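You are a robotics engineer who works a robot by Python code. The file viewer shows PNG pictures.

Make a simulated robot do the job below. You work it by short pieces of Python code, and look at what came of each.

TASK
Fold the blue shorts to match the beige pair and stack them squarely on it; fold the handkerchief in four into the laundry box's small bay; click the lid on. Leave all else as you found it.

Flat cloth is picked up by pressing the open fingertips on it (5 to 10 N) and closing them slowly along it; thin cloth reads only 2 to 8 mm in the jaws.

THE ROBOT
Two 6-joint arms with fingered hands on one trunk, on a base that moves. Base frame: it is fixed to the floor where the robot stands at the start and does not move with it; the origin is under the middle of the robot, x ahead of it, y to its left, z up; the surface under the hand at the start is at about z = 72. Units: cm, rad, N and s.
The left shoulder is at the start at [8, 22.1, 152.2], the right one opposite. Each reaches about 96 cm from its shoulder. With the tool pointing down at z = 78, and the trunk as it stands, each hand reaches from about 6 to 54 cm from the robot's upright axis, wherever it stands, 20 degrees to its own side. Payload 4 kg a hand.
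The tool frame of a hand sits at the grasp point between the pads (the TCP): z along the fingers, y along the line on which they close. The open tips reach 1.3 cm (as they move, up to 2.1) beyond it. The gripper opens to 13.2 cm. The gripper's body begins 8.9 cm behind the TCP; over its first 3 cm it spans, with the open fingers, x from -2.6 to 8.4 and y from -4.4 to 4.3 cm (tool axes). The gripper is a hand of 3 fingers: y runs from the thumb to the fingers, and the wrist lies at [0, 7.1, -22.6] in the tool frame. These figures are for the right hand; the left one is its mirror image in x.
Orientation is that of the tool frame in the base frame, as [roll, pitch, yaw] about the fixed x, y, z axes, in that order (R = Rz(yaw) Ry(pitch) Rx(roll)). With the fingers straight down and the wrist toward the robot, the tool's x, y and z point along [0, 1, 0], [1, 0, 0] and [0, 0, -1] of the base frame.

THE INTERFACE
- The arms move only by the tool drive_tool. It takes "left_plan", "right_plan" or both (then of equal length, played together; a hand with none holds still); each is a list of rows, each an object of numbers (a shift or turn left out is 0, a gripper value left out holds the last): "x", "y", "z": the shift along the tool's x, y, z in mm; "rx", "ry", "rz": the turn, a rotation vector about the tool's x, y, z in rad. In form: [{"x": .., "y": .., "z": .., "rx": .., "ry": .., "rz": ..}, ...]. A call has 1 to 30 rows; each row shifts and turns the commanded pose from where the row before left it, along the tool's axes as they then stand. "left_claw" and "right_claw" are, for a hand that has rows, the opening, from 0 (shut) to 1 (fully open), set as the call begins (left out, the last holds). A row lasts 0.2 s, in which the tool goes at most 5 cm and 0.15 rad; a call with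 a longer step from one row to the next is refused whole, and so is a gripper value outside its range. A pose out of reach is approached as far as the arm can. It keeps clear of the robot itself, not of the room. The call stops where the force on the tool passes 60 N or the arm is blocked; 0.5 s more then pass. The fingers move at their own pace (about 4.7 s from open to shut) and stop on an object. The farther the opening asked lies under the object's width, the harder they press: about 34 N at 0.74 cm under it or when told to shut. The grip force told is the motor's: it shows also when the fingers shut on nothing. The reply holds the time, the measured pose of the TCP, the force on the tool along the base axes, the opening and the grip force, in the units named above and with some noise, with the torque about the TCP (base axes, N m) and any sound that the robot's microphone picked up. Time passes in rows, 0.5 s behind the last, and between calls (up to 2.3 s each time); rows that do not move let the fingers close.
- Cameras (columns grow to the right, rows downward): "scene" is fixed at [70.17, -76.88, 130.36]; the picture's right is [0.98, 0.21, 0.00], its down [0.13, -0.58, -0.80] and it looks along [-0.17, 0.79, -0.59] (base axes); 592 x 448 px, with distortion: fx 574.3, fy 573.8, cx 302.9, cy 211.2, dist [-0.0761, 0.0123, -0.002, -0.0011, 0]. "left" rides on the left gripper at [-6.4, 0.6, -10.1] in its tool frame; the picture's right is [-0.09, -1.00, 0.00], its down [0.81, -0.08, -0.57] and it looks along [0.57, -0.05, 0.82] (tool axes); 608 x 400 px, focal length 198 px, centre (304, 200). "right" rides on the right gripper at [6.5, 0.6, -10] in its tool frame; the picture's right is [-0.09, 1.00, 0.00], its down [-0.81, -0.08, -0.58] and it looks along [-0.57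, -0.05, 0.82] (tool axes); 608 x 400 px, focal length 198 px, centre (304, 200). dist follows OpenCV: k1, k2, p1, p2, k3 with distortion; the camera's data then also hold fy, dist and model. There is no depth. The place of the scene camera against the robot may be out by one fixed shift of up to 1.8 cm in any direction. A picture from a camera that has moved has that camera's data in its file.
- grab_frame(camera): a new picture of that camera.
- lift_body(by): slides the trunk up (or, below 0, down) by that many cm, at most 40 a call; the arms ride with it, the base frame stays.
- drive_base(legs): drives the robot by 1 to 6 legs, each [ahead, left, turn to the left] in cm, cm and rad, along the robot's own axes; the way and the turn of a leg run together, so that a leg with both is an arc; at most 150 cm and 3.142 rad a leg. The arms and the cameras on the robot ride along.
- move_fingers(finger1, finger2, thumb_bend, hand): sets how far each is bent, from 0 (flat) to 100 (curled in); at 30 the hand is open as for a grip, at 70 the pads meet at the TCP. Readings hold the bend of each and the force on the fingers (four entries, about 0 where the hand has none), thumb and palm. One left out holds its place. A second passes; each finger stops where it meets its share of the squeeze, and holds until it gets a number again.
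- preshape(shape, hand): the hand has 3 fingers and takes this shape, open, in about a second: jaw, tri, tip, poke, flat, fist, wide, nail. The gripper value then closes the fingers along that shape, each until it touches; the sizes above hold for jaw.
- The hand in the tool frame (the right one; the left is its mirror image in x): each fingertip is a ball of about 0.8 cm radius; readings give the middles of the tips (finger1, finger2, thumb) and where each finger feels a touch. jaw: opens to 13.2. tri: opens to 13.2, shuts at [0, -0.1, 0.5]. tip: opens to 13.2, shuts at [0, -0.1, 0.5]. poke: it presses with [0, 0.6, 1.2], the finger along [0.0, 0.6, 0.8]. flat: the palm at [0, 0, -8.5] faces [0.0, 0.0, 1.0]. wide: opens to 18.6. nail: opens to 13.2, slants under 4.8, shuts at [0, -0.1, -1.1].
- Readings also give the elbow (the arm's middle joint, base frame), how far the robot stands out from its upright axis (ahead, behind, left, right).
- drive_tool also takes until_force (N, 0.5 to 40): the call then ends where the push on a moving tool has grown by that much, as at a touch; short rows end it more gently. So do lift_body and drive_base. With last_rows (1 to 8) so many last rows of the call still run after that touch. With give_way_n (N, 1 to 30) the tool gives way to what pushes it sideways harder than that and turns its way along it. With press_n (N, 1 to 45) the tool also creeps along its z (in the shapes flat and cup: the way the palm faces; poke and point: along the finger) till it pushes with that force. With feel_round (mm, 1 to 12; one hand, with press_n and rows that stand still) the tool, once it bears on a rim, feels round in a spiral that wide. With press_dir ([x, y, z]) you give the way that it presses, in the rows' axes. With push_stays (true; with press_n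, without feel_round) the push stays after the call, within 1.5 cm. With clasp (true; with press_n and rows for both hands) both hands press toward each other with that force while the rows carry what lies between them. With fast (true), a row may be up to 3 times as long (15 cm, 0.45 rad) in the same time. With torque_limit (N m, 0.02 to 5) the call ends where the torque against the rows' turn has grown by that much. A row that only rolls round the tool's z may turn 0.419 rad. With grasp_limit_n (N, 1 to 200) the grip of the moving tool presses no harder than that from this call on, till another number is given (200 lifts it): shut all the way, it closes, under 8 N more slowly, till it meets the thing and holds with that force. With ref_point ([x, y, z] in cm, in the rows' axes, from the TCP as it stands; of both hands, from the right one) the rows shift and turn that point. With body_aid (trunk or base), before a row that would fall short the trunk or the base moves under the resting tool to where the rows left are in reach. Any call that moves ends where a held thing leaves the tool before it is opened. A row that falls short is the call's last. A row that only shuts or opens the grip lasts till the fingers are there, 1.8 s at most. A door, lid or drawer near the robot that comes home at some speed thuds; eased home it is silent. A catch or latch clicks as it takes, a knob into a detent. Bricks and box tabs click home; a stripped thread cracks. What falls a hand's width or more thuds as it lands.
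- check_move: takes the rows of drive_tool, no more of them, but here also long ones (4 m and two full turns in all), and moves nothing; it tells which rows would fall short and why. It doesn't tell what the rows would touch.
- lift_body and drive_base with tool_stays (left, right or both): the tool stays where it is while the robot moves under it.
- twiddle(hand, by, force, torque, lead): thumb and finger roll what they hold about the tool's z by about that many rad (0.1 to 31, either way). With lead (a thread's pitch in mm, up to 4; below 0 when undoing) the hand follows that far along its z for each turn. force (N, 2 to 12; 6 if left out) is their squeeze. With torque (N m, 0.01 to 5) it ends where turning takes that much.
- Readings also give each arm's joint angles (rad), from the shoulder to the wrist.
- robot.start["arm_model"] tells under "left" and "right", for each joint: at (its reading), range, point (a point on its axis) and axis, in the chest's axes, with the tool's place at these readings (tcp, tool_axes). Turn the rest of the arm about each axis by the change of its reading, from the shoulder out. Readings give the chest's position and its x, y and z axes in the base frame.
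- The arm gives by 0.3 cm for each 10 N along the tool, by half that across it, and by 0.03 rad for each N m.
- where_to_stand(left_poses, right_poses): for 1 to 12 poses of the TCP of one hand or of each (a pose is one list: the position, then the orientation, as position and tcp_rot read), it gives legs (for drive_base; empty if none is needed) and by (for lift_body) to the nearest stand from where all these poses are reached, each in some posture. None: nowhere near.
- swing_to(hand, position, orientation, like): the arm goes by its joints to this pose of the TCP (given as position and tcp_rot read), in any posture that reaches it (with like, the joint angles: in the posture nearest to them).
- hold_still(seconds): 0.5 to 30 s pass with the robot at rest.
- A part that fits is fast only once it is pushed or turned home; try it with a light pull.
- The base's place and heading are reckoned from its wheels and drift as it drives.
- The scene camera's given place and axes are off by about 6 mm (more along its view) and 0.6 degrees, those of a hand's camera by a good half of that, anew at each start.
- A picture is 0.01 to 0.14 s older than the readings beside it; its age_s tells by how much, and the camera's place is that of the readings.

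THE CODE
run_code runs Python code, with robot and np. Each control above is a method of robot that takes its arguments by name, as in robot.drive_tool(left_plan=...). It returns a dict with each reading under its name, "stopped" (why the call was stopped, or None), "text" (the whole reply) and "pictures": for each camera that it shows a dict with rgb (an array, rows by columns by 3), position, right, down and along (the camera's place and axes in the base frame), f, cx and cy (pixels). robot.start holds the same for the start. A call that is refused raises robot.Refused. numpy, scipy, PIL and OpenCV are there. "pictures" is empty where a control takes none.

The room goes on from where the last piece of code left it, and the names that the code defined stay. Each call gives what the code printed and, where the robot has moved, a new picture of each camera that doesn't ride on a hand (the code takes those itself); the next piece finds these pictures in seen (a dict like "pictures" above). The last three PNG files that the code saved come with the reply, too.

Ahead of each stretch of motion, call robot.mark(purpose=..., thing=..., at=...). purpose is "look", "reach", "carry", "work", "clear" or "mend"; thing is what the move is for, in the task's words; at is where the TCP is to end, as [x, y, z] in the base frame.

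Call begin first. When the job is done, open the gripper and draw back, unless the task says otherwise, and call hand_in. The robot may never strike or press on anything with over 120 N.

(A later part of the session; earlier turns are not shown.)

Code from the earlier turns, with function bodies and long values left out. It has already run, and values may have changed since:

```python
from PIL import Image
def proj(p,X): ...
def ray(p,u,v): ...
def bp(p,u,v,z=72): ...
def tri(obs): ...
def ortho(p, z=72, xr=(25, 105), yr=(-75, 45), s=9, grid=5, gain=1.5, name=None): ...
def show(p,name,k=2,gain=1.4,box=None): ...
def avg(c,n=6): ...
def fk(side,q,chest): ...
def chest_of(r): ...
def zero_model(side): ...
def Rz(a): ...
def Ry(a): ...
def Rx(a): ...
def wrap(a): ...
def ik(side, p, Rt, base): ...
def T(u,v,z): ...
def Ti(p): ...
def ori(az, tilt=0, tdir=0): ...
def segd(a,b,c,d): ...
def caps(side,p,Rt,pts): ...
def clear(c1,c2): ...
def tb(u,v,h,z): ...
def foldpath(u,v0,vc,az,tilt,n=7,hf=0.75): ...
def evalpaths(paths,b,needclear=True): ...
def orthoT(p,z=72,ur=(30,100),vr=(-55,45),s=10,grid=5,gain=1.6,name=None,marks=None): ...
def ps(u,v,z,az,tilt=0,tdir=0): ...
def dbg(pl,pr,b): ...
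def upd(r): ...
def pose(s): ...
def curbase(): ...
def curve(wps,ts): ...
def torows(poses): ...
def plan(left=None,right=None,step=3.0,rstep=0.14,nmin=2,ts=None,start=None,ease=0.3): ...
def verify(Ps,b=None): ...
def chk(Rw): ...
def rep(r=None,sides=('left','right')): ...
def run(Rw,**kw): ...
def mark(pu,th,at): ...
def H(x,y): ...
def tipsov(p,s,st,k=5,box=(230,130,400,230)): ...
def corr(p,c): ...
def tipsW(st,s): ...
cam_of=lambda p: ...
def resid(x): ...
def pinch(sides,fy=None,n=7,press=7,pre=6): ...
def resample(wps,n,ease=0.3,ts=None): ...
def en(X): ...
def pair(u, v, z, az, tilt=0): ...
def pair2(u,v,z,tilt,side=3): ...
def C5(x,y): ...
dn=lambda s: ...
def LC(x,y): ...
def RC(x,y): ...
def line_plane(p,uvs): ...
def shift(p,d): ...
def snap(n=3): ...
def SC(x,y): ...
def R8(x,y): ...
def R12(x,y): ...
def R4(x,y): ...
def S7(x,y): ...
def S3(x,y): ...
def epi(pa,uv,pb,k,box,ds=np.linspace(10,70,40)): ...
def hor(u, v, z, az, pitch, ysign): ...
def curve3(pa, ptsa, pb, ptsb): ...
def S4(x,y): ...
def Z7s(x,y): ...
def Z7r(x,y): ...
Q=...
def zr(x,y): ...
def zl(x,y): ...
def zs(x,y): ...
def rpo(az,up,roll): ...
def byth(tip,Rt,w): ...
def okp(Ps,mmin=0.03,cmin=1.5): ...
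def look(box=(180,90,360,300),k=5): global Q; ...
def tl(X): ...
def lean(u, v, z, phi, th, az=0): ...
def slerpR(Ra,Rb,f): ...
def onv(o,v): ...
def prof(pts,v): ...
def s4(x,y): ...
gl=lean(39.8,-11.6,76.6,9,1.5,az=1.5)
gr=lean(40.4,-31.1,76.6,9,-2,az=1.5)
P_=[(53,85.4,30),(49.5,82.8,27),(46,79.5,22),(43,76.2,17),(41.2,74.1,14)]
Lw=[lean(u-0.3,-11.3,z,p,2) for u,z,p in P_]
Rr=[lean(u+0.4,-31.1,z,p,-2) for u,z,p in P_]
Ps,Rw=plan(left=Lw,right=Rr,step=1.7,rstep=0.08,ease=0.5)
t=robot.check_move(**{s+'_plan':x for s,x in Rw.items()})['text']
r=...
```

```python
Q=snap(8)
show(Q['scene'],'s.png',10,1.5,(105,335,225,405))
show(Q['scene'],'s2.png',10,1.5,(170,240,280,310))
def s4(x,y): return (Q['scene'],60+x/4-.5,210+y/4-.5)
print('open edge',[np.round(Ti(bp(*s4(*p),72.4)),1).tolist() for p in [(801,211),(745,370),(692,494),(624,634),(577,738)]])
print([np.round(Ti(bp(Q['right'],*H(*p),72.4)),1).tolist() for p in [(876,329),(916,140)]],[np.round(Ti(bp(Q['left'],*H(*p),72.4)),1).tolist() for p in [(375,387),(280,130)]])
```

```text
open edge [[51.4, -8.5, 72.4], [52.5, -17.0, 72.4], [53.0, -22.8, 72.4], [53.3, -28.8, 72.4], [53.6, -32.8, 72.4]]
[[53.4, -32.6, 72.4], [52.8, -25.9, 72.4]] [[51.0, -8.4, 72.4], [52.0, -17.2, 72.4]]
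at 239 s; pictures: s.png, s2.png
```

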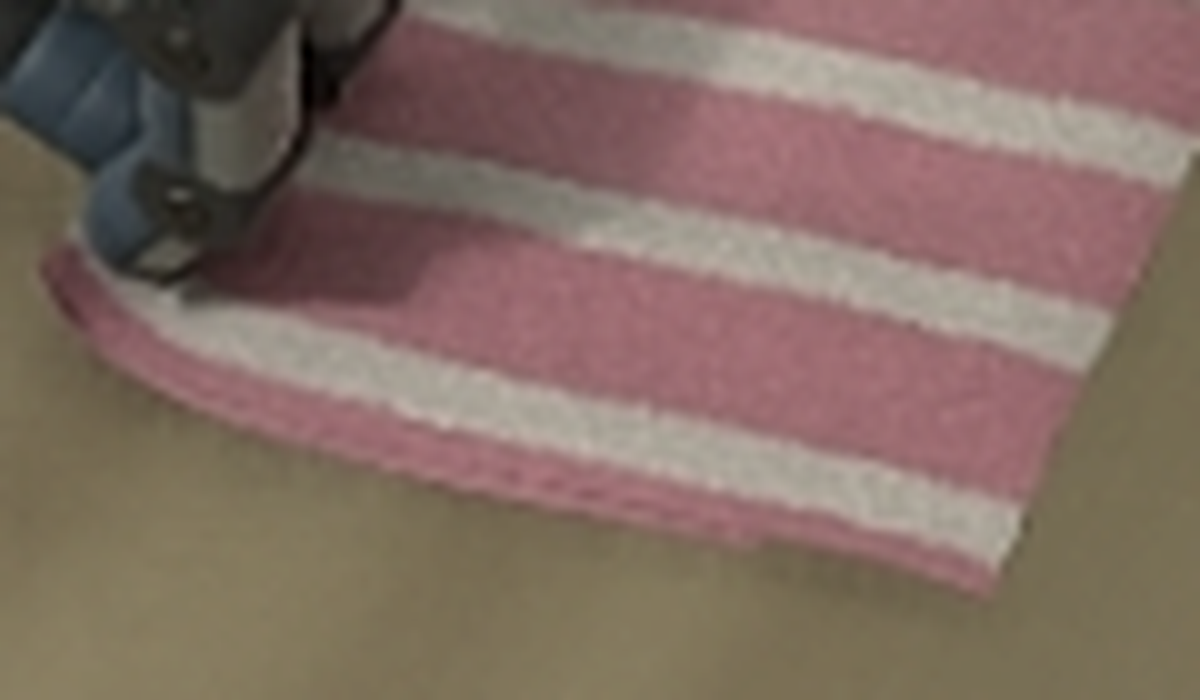

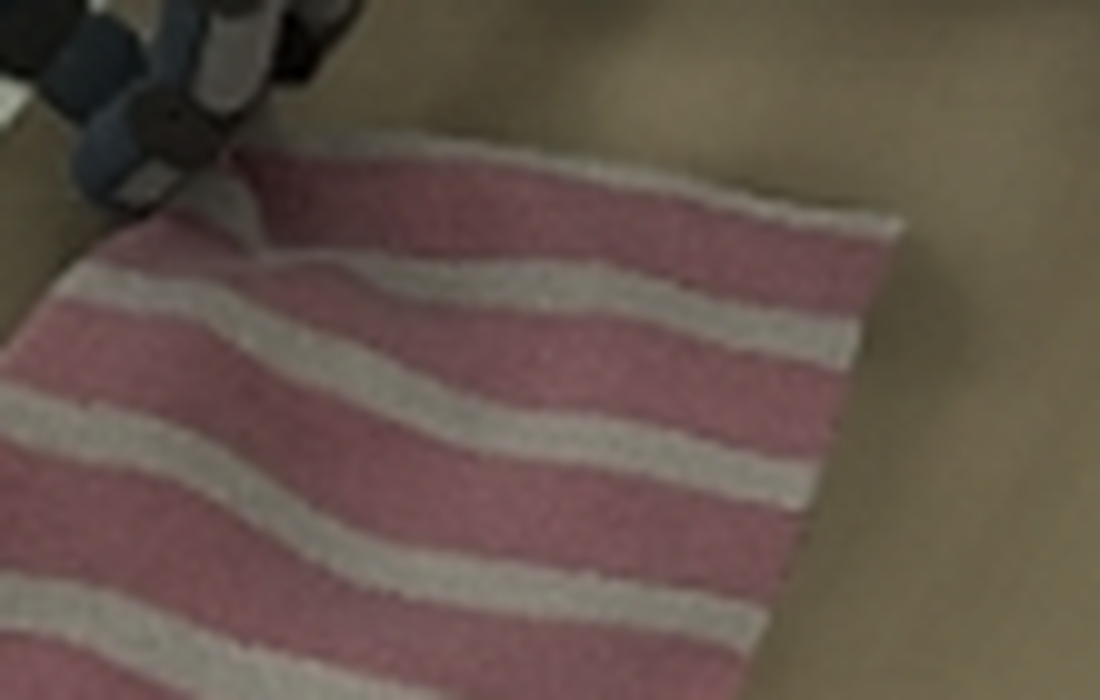

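View s0.png

```text
The path s0.png is not an absolute path, it should start with `/`. Maybe you meant /s0.png?
```

```python
import os; print(os.getcwd())
Image.open('s0.png').save('s0b.png')
print('lower end',np.round(Ti(bp(Q['scene'],105+760/10-.5,335+545/10-.5,72.15)),1),'top corner',np.round(Ti(bp(Q['scene'],105+992/10-.5,335+598/10-.5,72.3)),1), 'crest',np.round(Ti(bp(Q['scene'],105+42/10-.5,335+262/10-.5,73.6)),1))
```

```text
/workdir/runs/start0
lower end [ 50.5 -32.9  72.2] top corner [ 53.6 -32.8  72.3] crest [ 40.7 -32.9  73.6]
at 239 s; pictures: s0b.png
```

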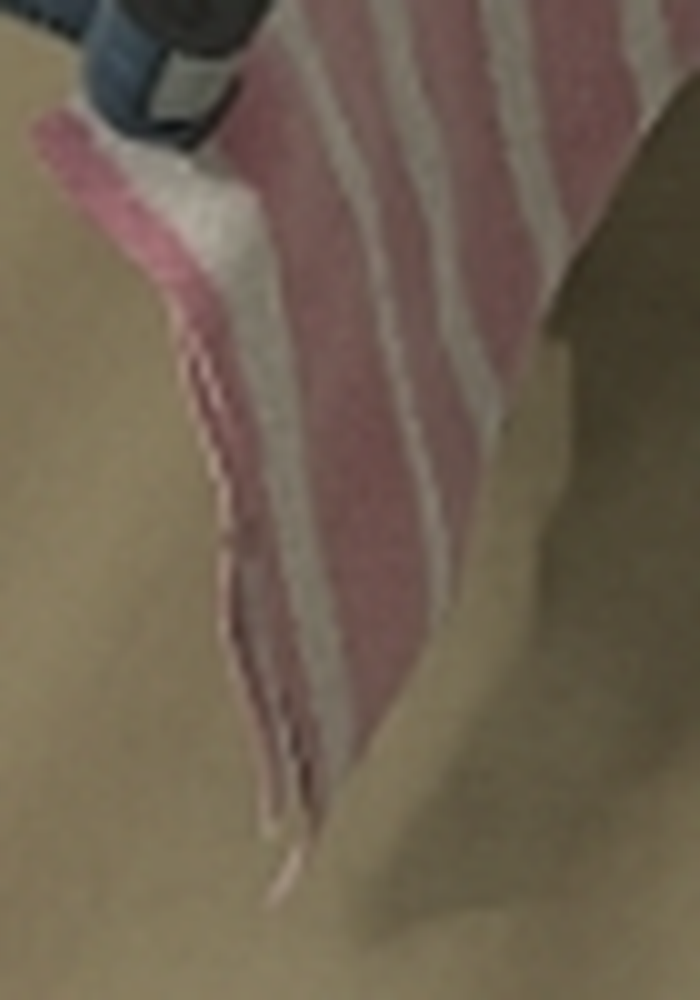

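```python
def z10(x,y): return (Q['scene'],190+x/10-.5,300+y/10-.5)
for v in (-32.6,-33.0):
    for nme,pts in [('A',[(35,130),(160,300),(200,430),(228,560),(228,640),(272,832)]),('B',[(35,130),(170,290),(225,430),(250,560),(290,720),(310,830),(272,905)])]:
        P=np.array([onv(z10(*p),v) for p in pts]); print(v,nme,np.round(P[:,[0,2]],1).tolist(),'len %.1f'%np.linalg.norm(np.diff(P,axis=0),axis=1).sum())
print('crest L',[np.round(Ti(bp(Q['left'],*H(*p),73.0)),1).tolist() for p in [(635,330),(642,260),(668,135),(688,0)]])
print('crest R',[np.round(Ti(bp(Q['right'],*H(*p),73.0)),1).tolist() for p in [(585,330),(552,235),(520,95),(500,0)]])
print('crest S',[np.round(Ti(bp(*s4(*p),73.2)),1).tolist() for p in [(470,228),(432,275),(390,335),(340,398)]])
show(Q['left'],'l.png',5,1.7,(100,0,360,210)); show(Q['right'],'r.png',5,1.7,(240,0,490,200))
orthoT(Q['scene'],72.4,(38,56),(-35,-6),36,2,1.5,'o.png')
```

```text
-32.6 A [[53.9, 86.3], [55.1, 84.1], [55.3, 82.1], [55.4, 80.0], [55.3, 78.5], [55.5, 75.1]] len 11.6
-32.6 B [[53.9, 86.3], [55.2, 84.3], [55.6, 82.2], [55.7, 80.1], [55.9, 77.3], [56.0, 75.3], [55.3, 73.6]] len 13.3
-33.0 A [[54.1, 86.8], [55.3, 84.6], [55.6, 82.6], [55.7, 80.5], [55.5, 79.1], [55.7, 75.7]] len 11.5
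-33.0 B [[54.1, 86.8], [55.5, 84.8], [55.9, 82.8], [55.9, 80.6], [56.1, 77.9], [56.2, 75.9], [55.6, 74.3]] len 13.1
crest L [[40.4, -13.1, 73.0], [40.5, -15.1, 73.0], [40.3, -17.9, 73.0], [40.2, -20.2, 73.0]]
crest R [[41.2, -30.0, 73.0], [40.6, -27.1, 73.0], [40.4, -23.9, 73.0], [40.3, -22.3, 73.0]]
crest S [[40.3, -14.0, 73.2], [40.2, -16.8, 73.2], [40.3, -20.0, 73.2], [40.2, -23.3, 73.2]]
at 239 s; pictures: l.png, r.png, o.png
```

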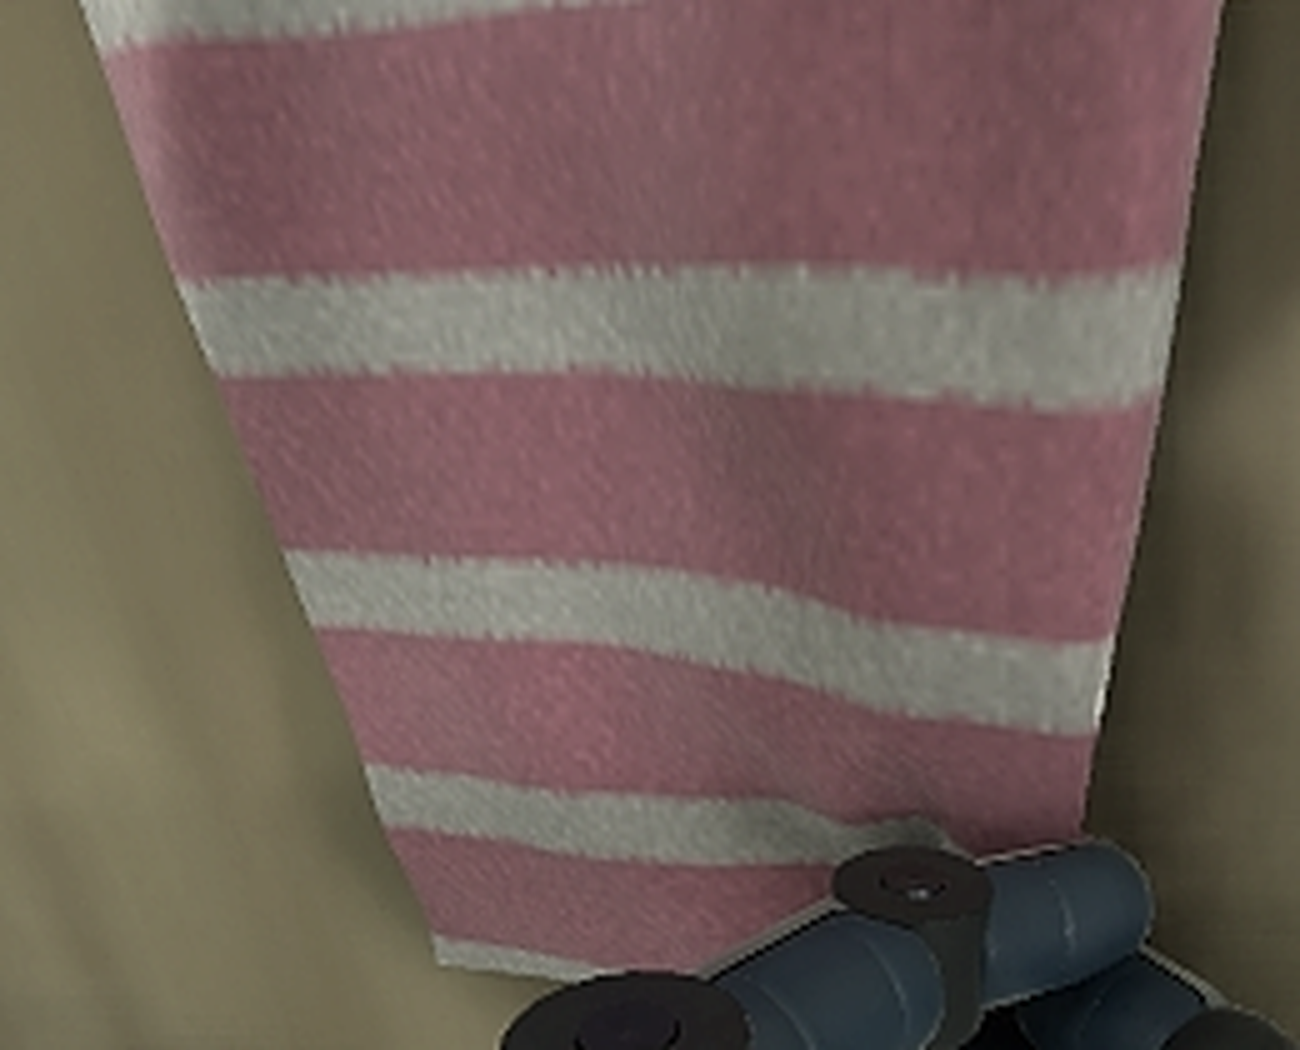

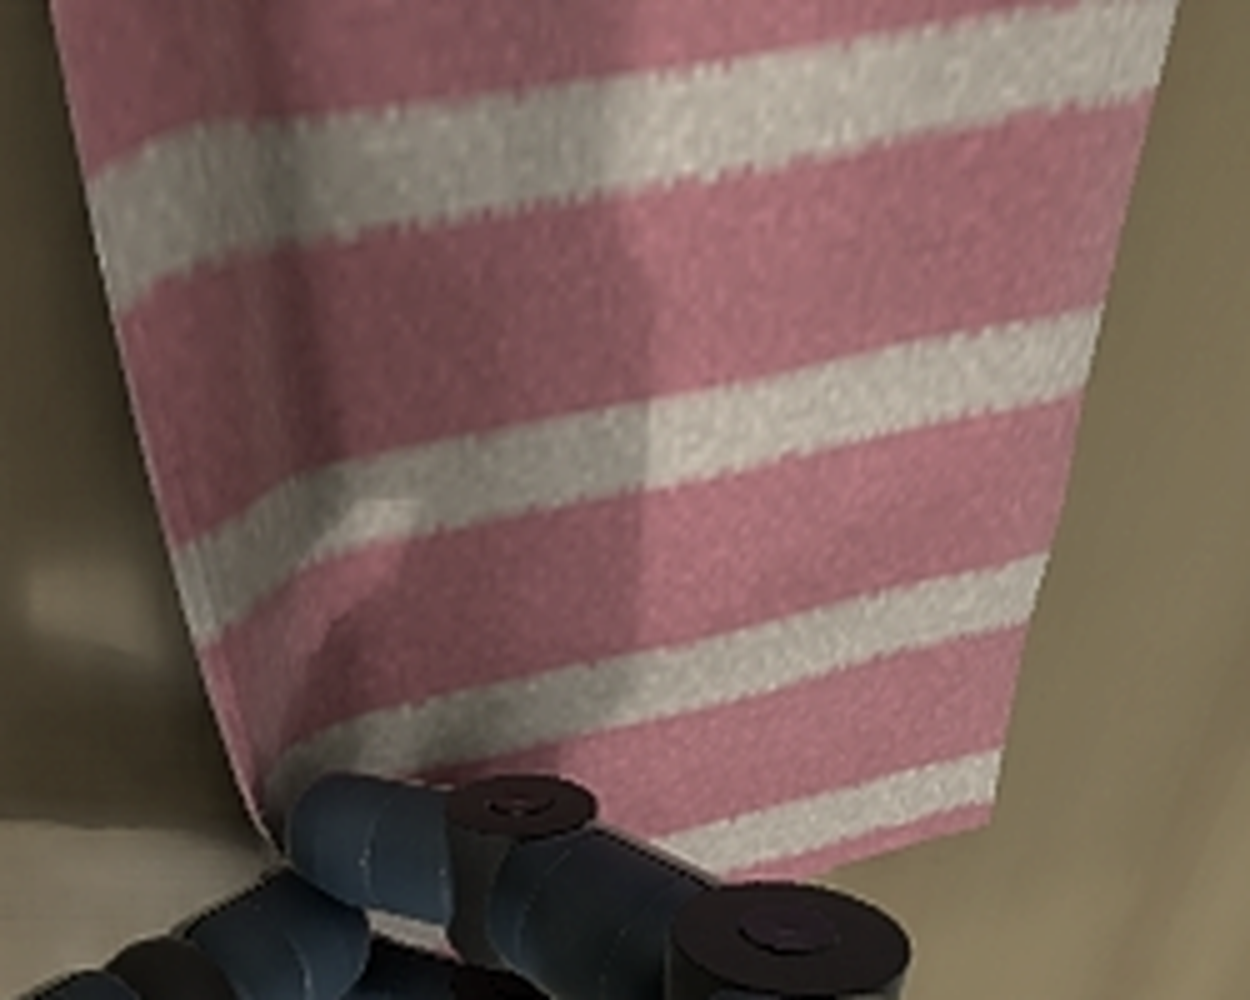

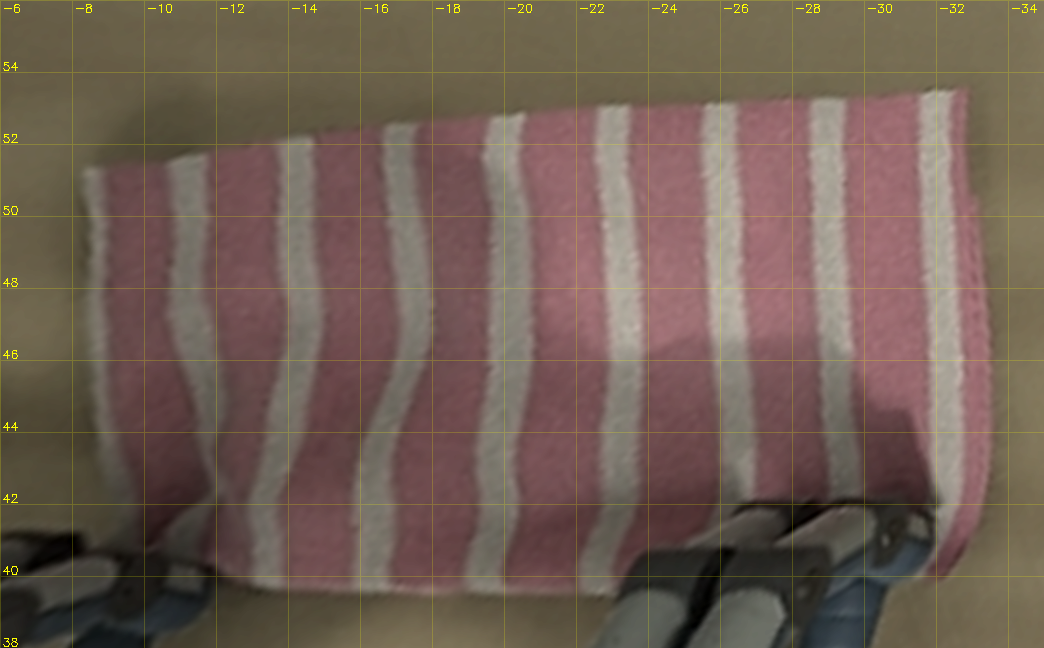

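```python
P_=[(40.6,78,20),(40.2,83,28),(40,87.2,35)]
Lw=[lean(u-0.3,-11.3,z,p,2) for u,z,p in P_]; Rr=[lean(u+0.4,-31.1,z,p,-2) for u,z,p in P_]
Ps,Rw=plan(left=Lw,right=Rr,step=2.2,rstep=0.1,ease=0.6)
verify(Ps); t=robot.check_move(**{s+'_plan':x for s,x in Rw.items()})['text']; print(t)
if t.startswith('every row') and okp(Ps):
    mark('mend','handkerchief',Rr[-1][0])
    r=run(Rw); rep(r)
    look((60,180,240,400),5)
```

```text
rows 8 margin {'left': (0.32, 8, [-0.87, -0.07, 0.0, 1.73, 0.09, -1.69, 0.88]), 'right': (0.24, 2, [0.13, -0.12, 0.0, 1.49, -0.03, -1.76, -0.17])} clear 3.1
every row is in reach
left fingertips at the last pose, as now bent (base frame): [[37.8, -16.2, 86.7], [38.4, -13.9, 86.8], [37.7, -15.0, 86.7]]
right fingertips at the last pose, as now bent (base frame): [[37.8, -33.7, 87.3], [37.6, -36.1, 87.3], [36.9, -34.8, 87.1]]
t 241.2 stopped: None []
left [ 39.69 -11.26  87.24] w 0.2 g 33.7 F [-0.5, 0.0, -1.6] tips [[39.2, -12.5, 86.9], [39.6, -10.0, 86.9], [39.0, -11.2, 86.7]] q [-0.869, -0.066, 0.0, 1.73, 0.091, -1.7, 0.881]
right [ 40.42 -31.06  87.2 ] w 0.7 g 34.4 F [1.6, 2.1, -0.7] tips [[40.9, -29.9, 87.4], [40.9, -32.2, 87.3], [40.1, -31.0, 87.1]] q [0.178, -0.361, 0.0, 1.988, 0.003, -1.723, -0.218]
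base [  1.8  -4.5 148.1] -1.4
at 241 s; pictures: scene, s.png, l.png, r.png
```

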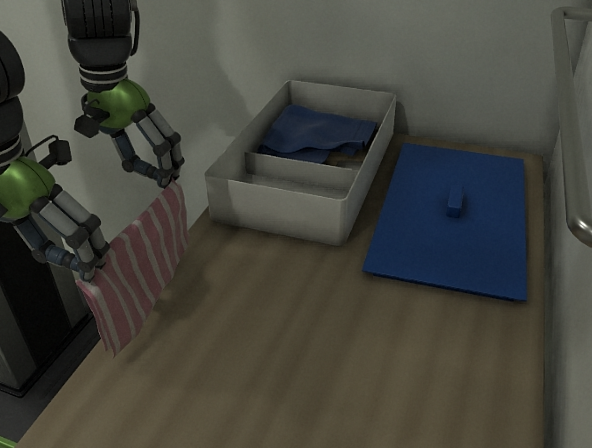

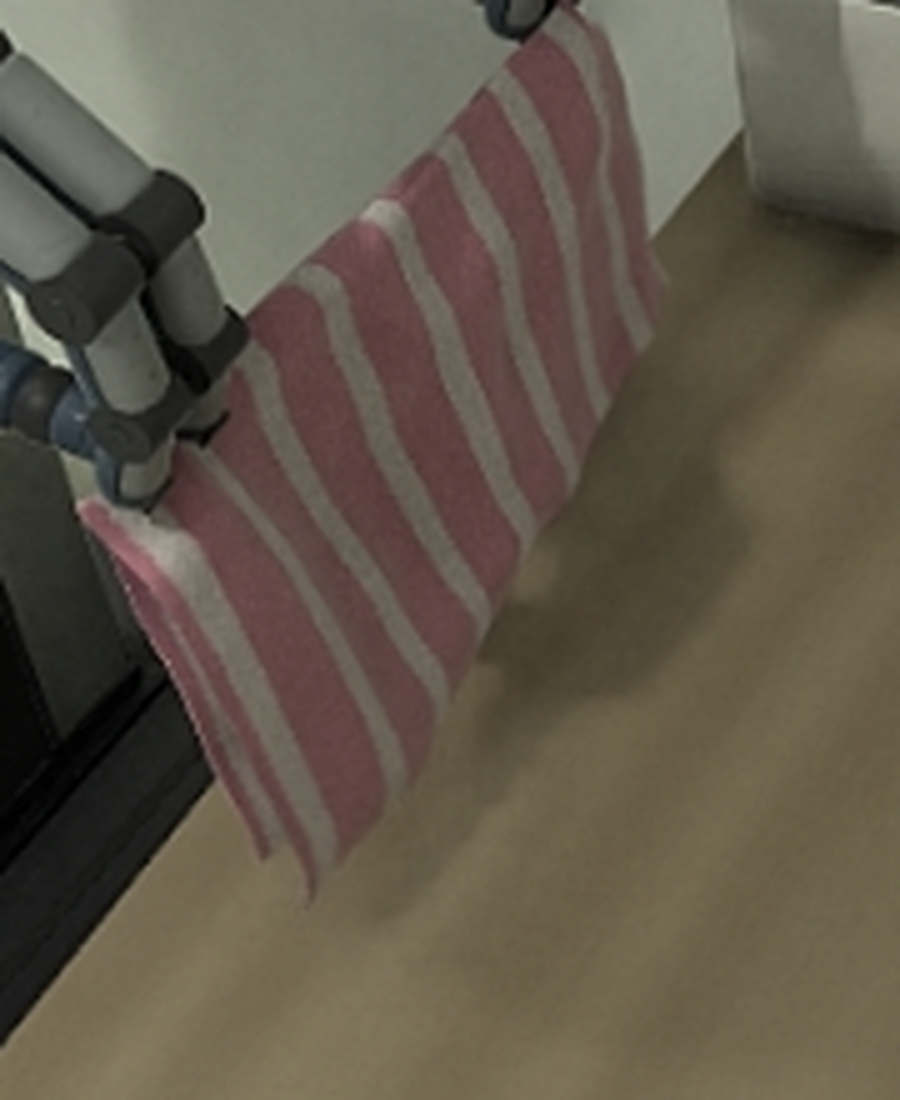

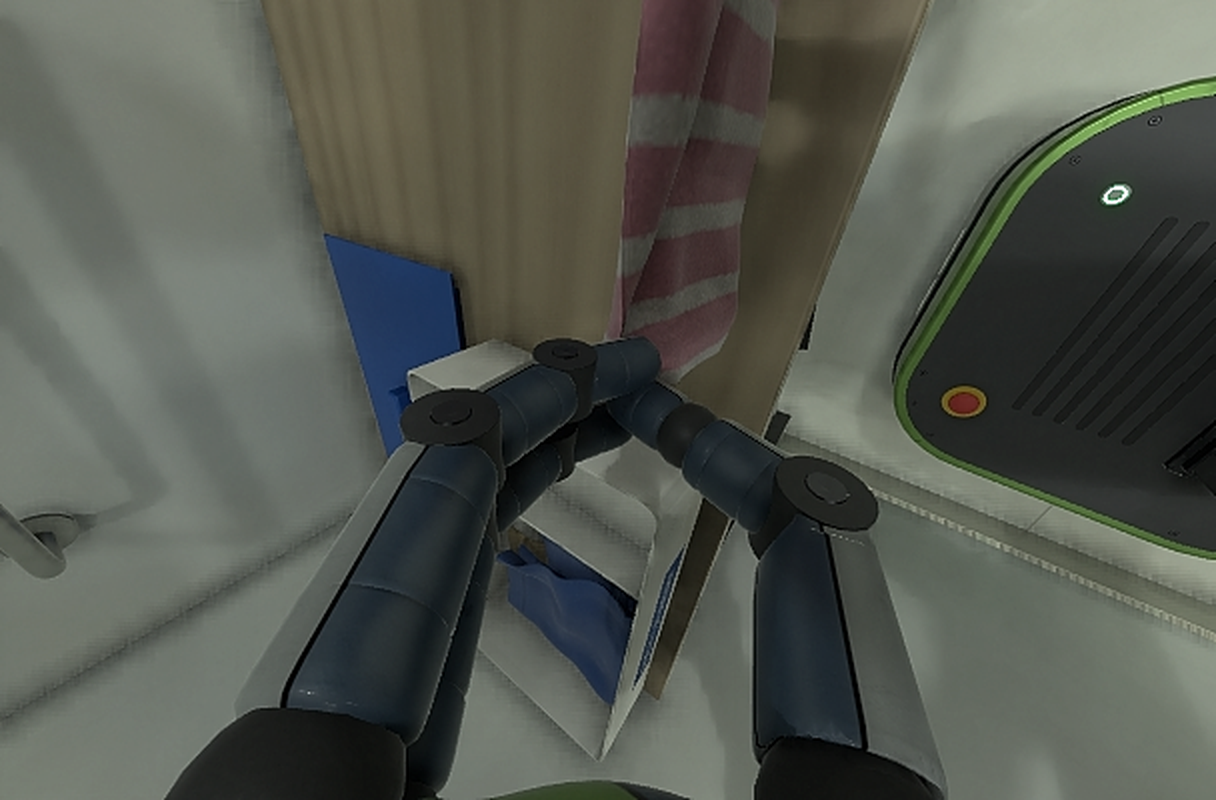

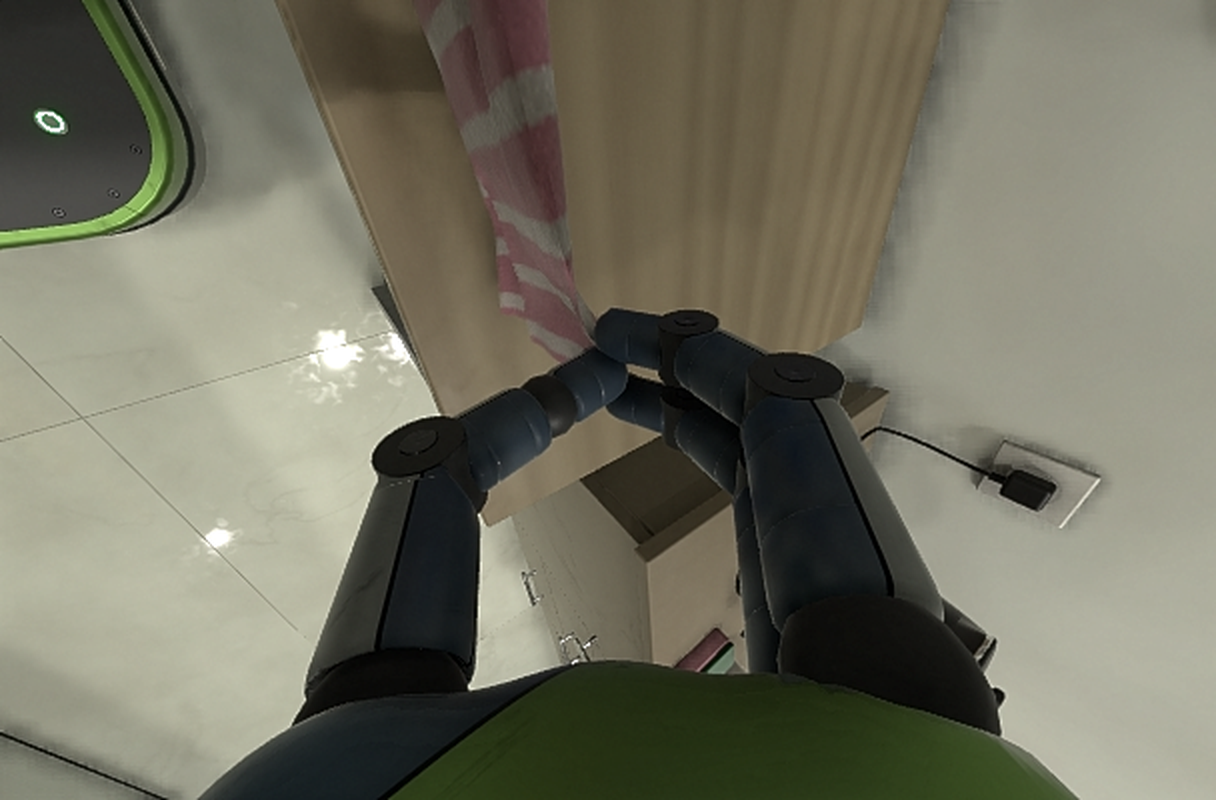

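```python
P_=[(42.5,85.5,33),(46,82.9,31),(49.5,79.6,28),(52.3,76.4,26),(53.6,74.3,25)]
Lw=[lean(u+0.1,-11.3,z,p,2) for u,z,p in P_]; Rr=[lean(u+0.0,-31.1,z,p,-2) for u,z,p in P_]
Ps,Rw=plan(left=Lw,right=Rr,step=1.7,rstep=0.08,ease=0.5)
verify(Ps); t=robot.check_move(**{s+'_plan':x for s,x in Rw.items()})['text']; print(t)
if t.startswith('every row') and okp(Ps):
    mark('work','handkerchief',Rr[-1][0])
    r=run(Rw); rep(r)
    look((60,210,300,430),4)
```

```text
rows 15 margin {'left': (0.28, 15, [-0.58, 0.47, 0.0, 0.64, 0.18, -1.31, 0.52]), 'right': (0.28, 1, [0.17, -0.34, 0.0, 1.96, 0.0, -1.72, -0.21])} clear 3.1
every row is in reach
left fingertips at the last pose, as now bent (base frame): [[51.7, -17.7, 73.9], [52.3, -15.3, 73.9], [51.6, -16.4, 73.9]]
right fingertips at the last pose, as now bent (base frame): [[51.0, -35.0, 74.4], [50.8, -37.4, 74.3], [50.1, -36.1, 74.3]]
t 246.7 stopped: None []
left [ 53.79 -11.3   74.31] w 0.2 g 34.3 F [-0.2, -0.5, -1.7] tips [[53.2, -12.5, 74.0], [53.7, -10.1, 74.0], [53.0, -11.3, 73.9]] q [-0.585, 0.447, 0.0, 0.681, 0.171, -1.33, 0.532]
right [ 53.68 -31.05  74.33] w 0.7 g 34.1 F [1.3, 1.2, 0.0] tips [[54.2, -29.9, 74.4], [54.2, -32.2, 74.4], [53.3, -31.0, 74.2]] q [0.098, 0.161, 0.0, 1.107, -0.007, -1.52, -0.141]
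base [  2.1  -4.6 148.1] -1.4
at 247 s; pictures: scene, s.png, l.png, r.png
```

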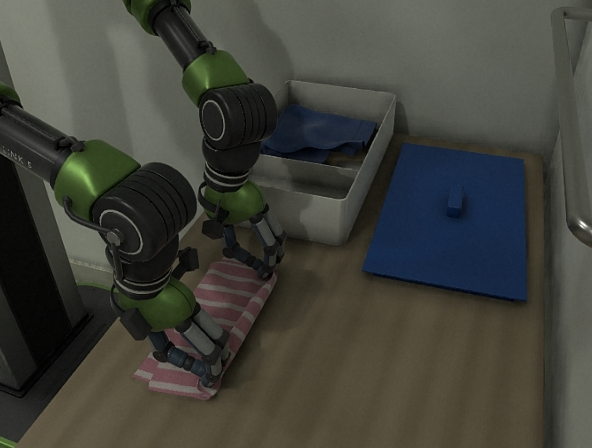

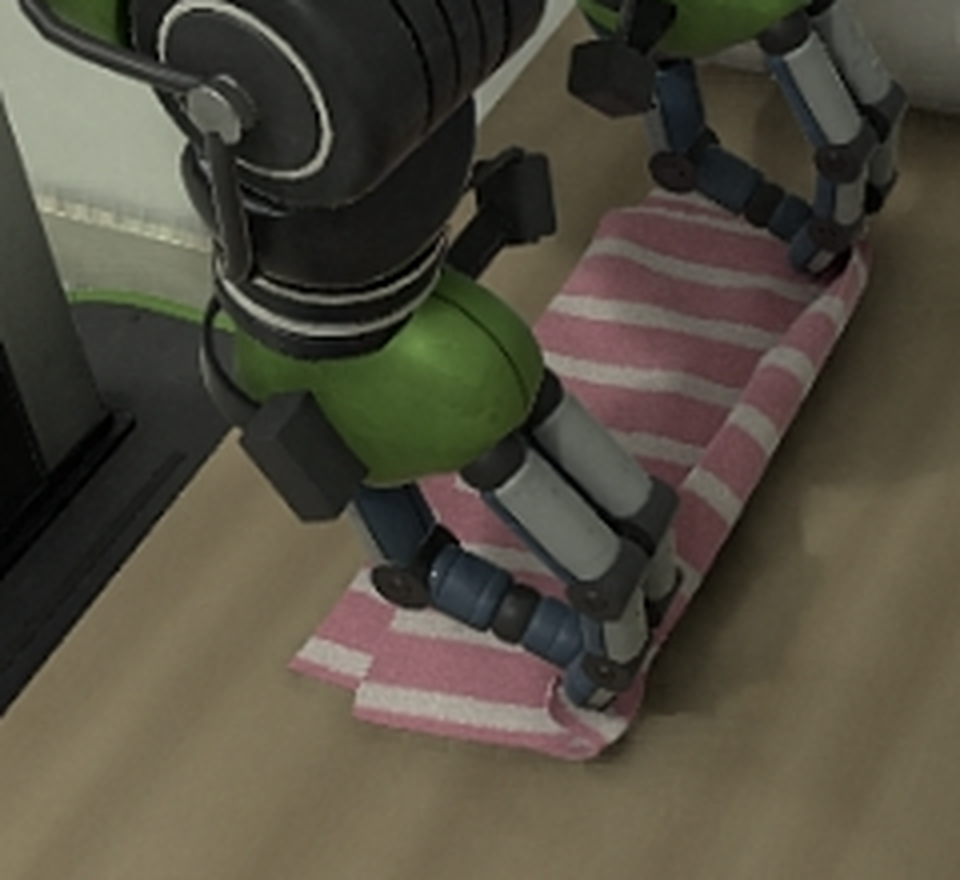

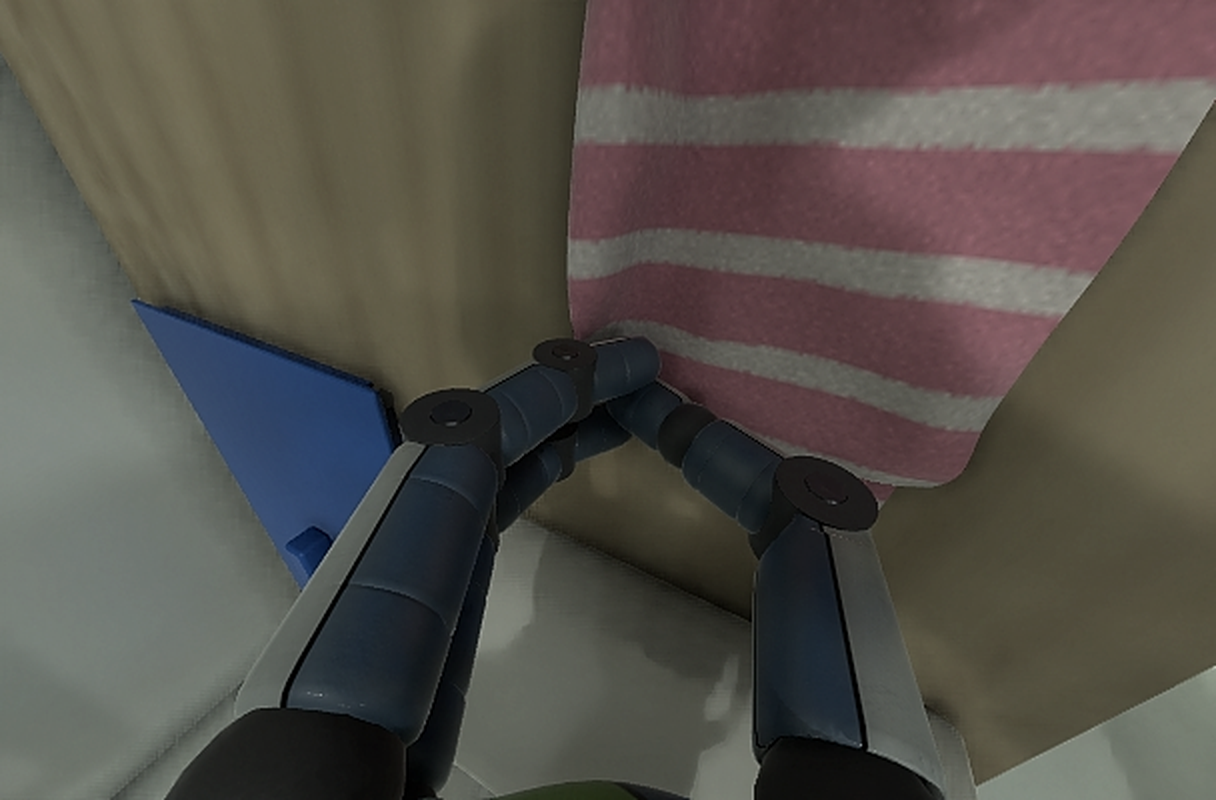

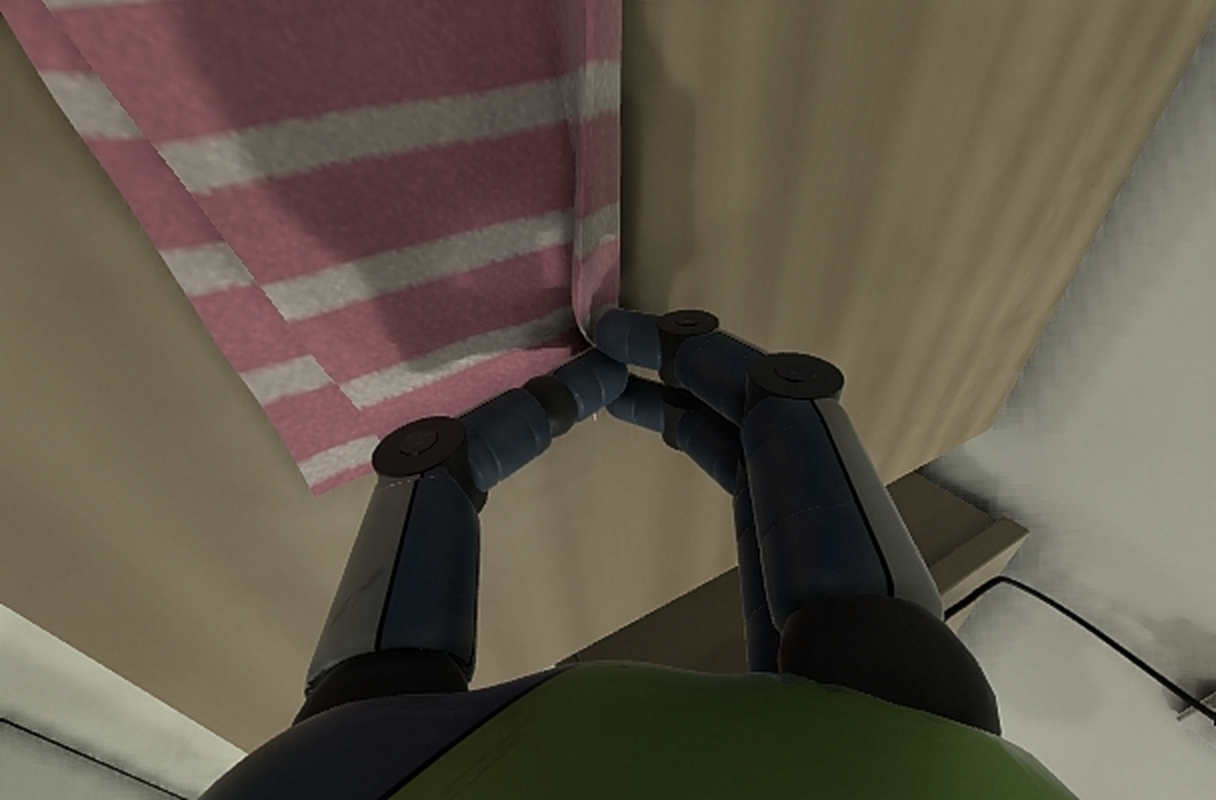

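```python
print('C4',np.round(Ti(bp(*s4(287,667),72.15)),1),'C1',np.round(Ti(bp(*s4(353,715),72.3)),1),'left top',[np.round(Ti(bp(Q['left'],*H(*p),72.5)),1).tolist() for p in [(950,484),(990,415),(1075,295),(1200,115)]],'left low',np.round(Ti(bp(Q['left'],*H(880,505),72.2)),1))
b0=curbase(); b1=(b0[0],b0[1],b0[2],b0[3]-5)
gl=lean(54.7,-11.3,73.65,12,2); gr=lean(54.9,-31.1,73.6,5,-2)
dbg([pose('left'),gl],[pose('right'),gr],b1)
mark('work','handkerchief',gr[0])
r=upd(robot.lift_body(by=-5,tool_stays='both')); rep(r)
Ps,Rw=plan(left=[gl],right=[gr],step=0.6,rstep=0.07)
verify(Ps)
if okp(Ps):
    r=run(Rw); rep(r)
look((60,210,300,430),4)
```

```text
C4 [ 43.8 -33.2  72.2] C1 [ 46.7 -34.2  72.3] left top [[44.2, -10.8, 72.5], [44.5, -13.0, 72.5], [44.5, -15.9, 72.5], [44.6, -18.9, 72.5]] left low [45.2 -9.1 72.2]
0 l [-0.58  0.36  0.98  0.17 -1.54  0.56] m0.47 E[ 24.   8. 109.] r [ 0.1   0.11  1.31 -0.01 -1.68 -0.14] m0.33 E[ 17. -28. 106.] cl 3.0
1 l [-0.51  0.61  0.53  0.27 -1.56  0.46] m0.17 E[ 32.   5. 115.] r [ 0.07  0.45  0.8  -0.03 -1.86 -0.11] m0.15 E[ 29. -29. 111.] cl 3.2
t 248.0 stopped: None []
left [ 53.75 -11.3   74.37] w 0.2 g 34.1 F [-0.3, -0.7, -1.2] tips [[53.2, -12.5, 74.1], [53.6, -10.1, 74.1], [53.0, -11.3, 74.0]] q [-0.585, 0.349, 0.0, 0.997, 0.166, -1.545, 0.569]
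right [ 53.62 -31.1   74.33] w 0.7 g 34.5 F [1.9, 1.5, -0.5] tips [[54.1, -29.9, 74.4], [54.1, -32.3, 74.4], [53.3, -31.1, 74.2]] q [0.099, 0.11, 0.0, 1.321, -0.007, -1.688, -0.145]
base [  2.1  -4.6 143.2] -1.4
rows 6 margin {'left': (0.16, 6, [-0.51, 0.62, 0.0, 0.52, 0.27, -1.56, 0.46]), 'right': (0.15, 5, [0.08, 0.39, 0.0, 0.9, -0.03, -1.85, -0.12])} clear 3.1
t 249.8 stopped: None []
left [ 54.73 -11.37  73.56] w 0.2 g 33.6 F [0.4, -0.1, -0.3] tips [[54.1, -12.6, 73.4], [54.5, -10.1, 73.3], [53.9, -11.3, 73.4]] q [-0.518, 0.599, 0.0, 0.562, 0.267, -1.571, 0.466]
right [ 54.98 -31.05  73.57] w 0.68 g 33.9 F [0.4, 0.6, 0.4] tips [[55.4, -29.9, 73.4], [55.5, -32.2, 73.4], [54.6, -31.0, 73.6]] q [0.073, 0.44, 0.0, 0.82, -0.035, -1.868, -0.115]
base [  2.1  -4.6 143.2] -1.4
at 250 s; pictures: scene, s.png, l.png, r.png
```

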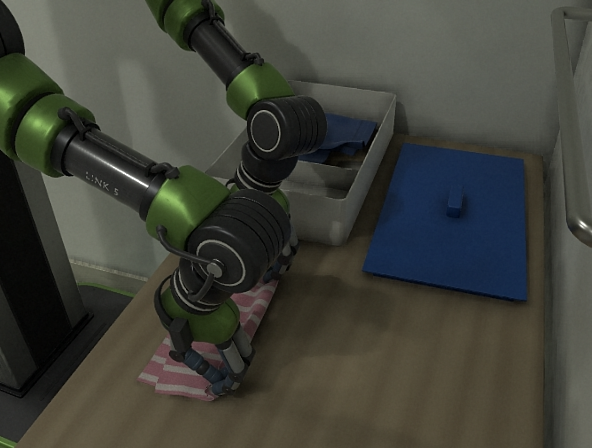

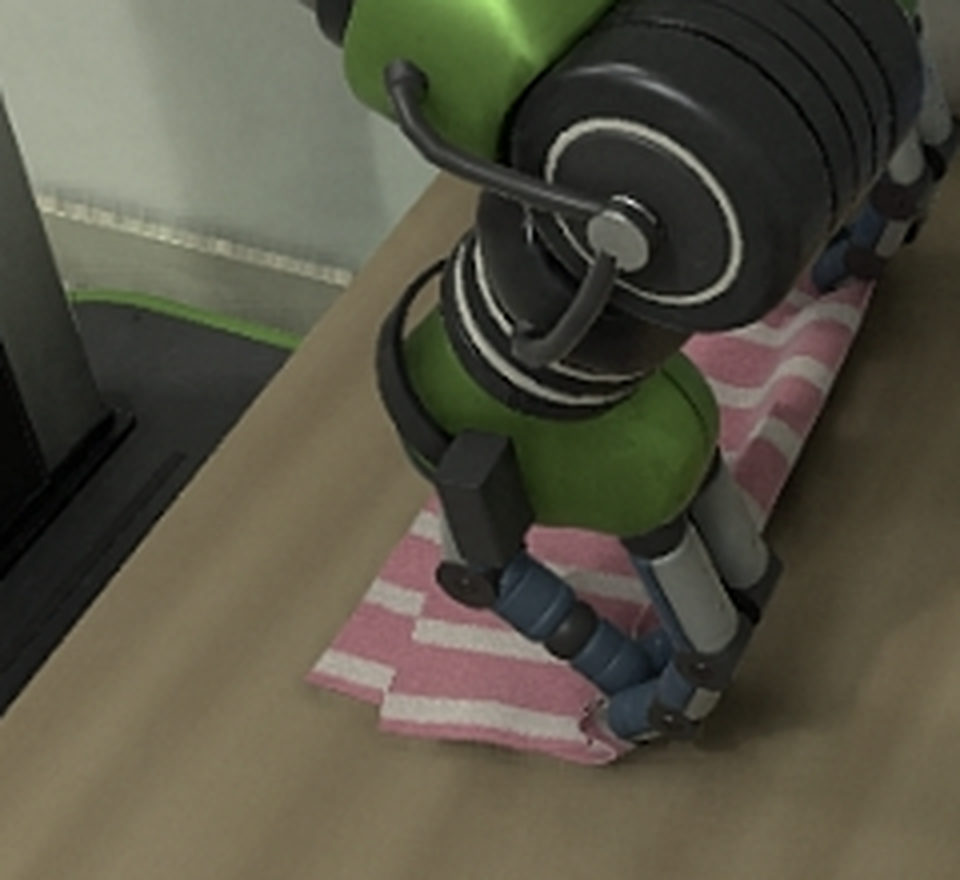

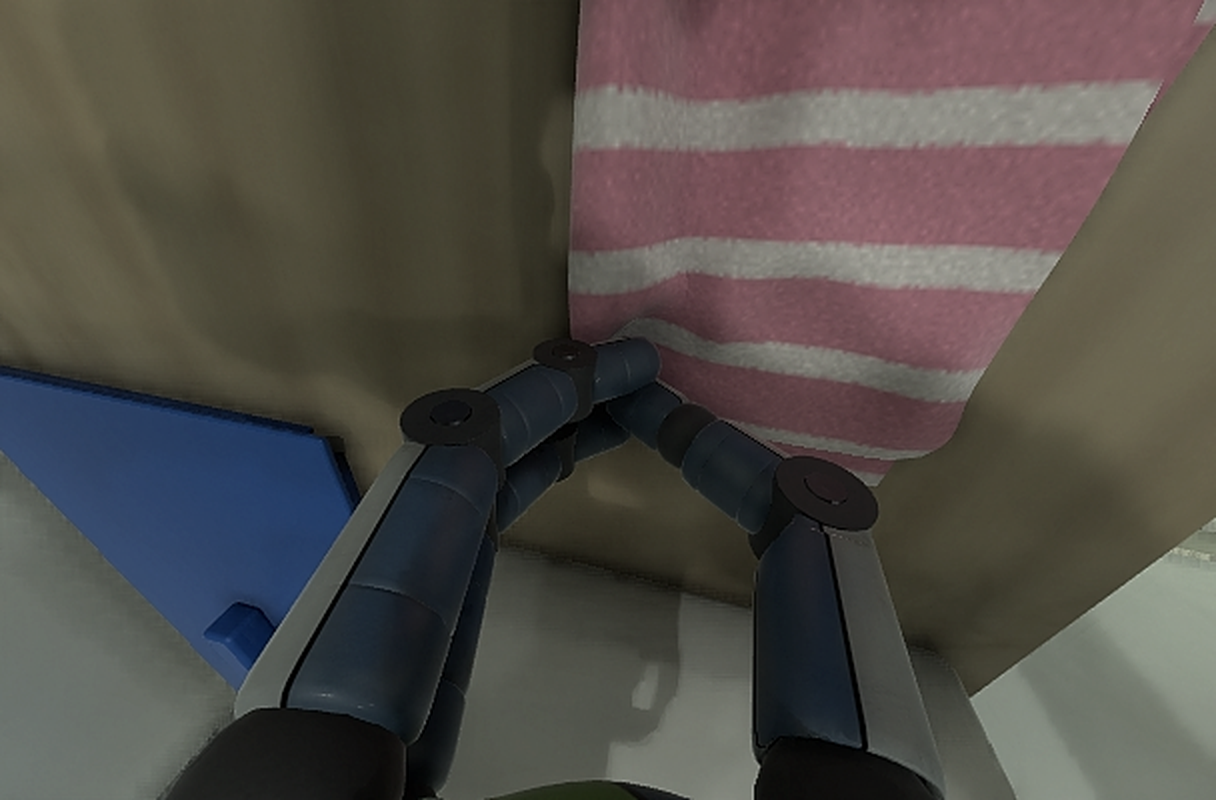

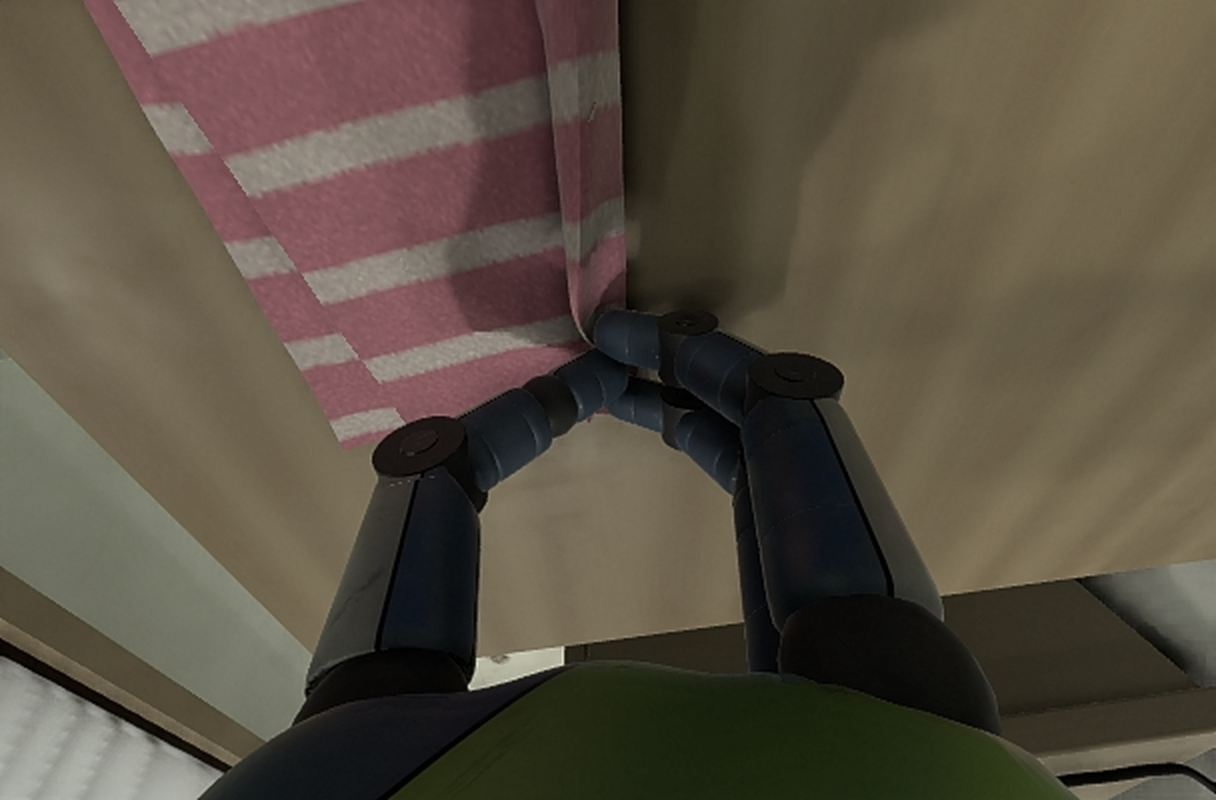

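```python
W=[lean(55.1,-31.2,75.6,7,-2),ps(52.5,-31.5,77,-45,10,-150),ps(49.5,-31.6,76.5,-90,15,-110)]
Ps,Rw=plan(right=W,step=1.6,rstep=0.145)
verify(Ps); t=robot.check_move(**{s+'_plan':x for s,x in Rw.items()})['text']; print(t)
if t.startswith('every row') and okp(Ps):
    mark('reach','handkerchief',W[-1][0])
    r=run({'right':[{}]*2+Rw['right']},right_claw=0.23); rep(r)
    look((60,210,300,430),4)
```

```text
rows 14 margin {'right': (0.04, 5, [0.16, 0.33, 0.0, 1.07, 0.24, -1.97, 0.22])} clear 3.1
every row is in reach
right fingertips at the last pose, as now bent (base frame): [[47.3, -36.7, 76.4], [44.9, -36.6, 76.1], [46.2, -36.0, 76.7]]
t 254.1 stopped: None []
left [ 54.71 -11.37  73.54] w 0.2 g 34.3 F [-0.1, -0.3, -0.3] tips [[54.1, -12.6, 73.4], [54.5, -10.1, 73.3], [53.9, -11.3, 73.4]] q [-0.517, 0.602, 0.0, 0.555, 0.267, -1.567, 0.464]
right [ 49.49 -31.58  76.53] w 3.17 g 0.1 F [1.0, 0.2, -0.3] tips [[50.7, -33.7, 75.6], [48.4, -33.7, 75.4], [49.6, -29.1, 76.8]] q [0.401, 0.136, 0.0, 1.251, 0.894, -1.738, 1.108]
base [  2.1  -4.6 143.2] -1.4
at 254 s; pictures: scene, s.png, l.png, r.png
```

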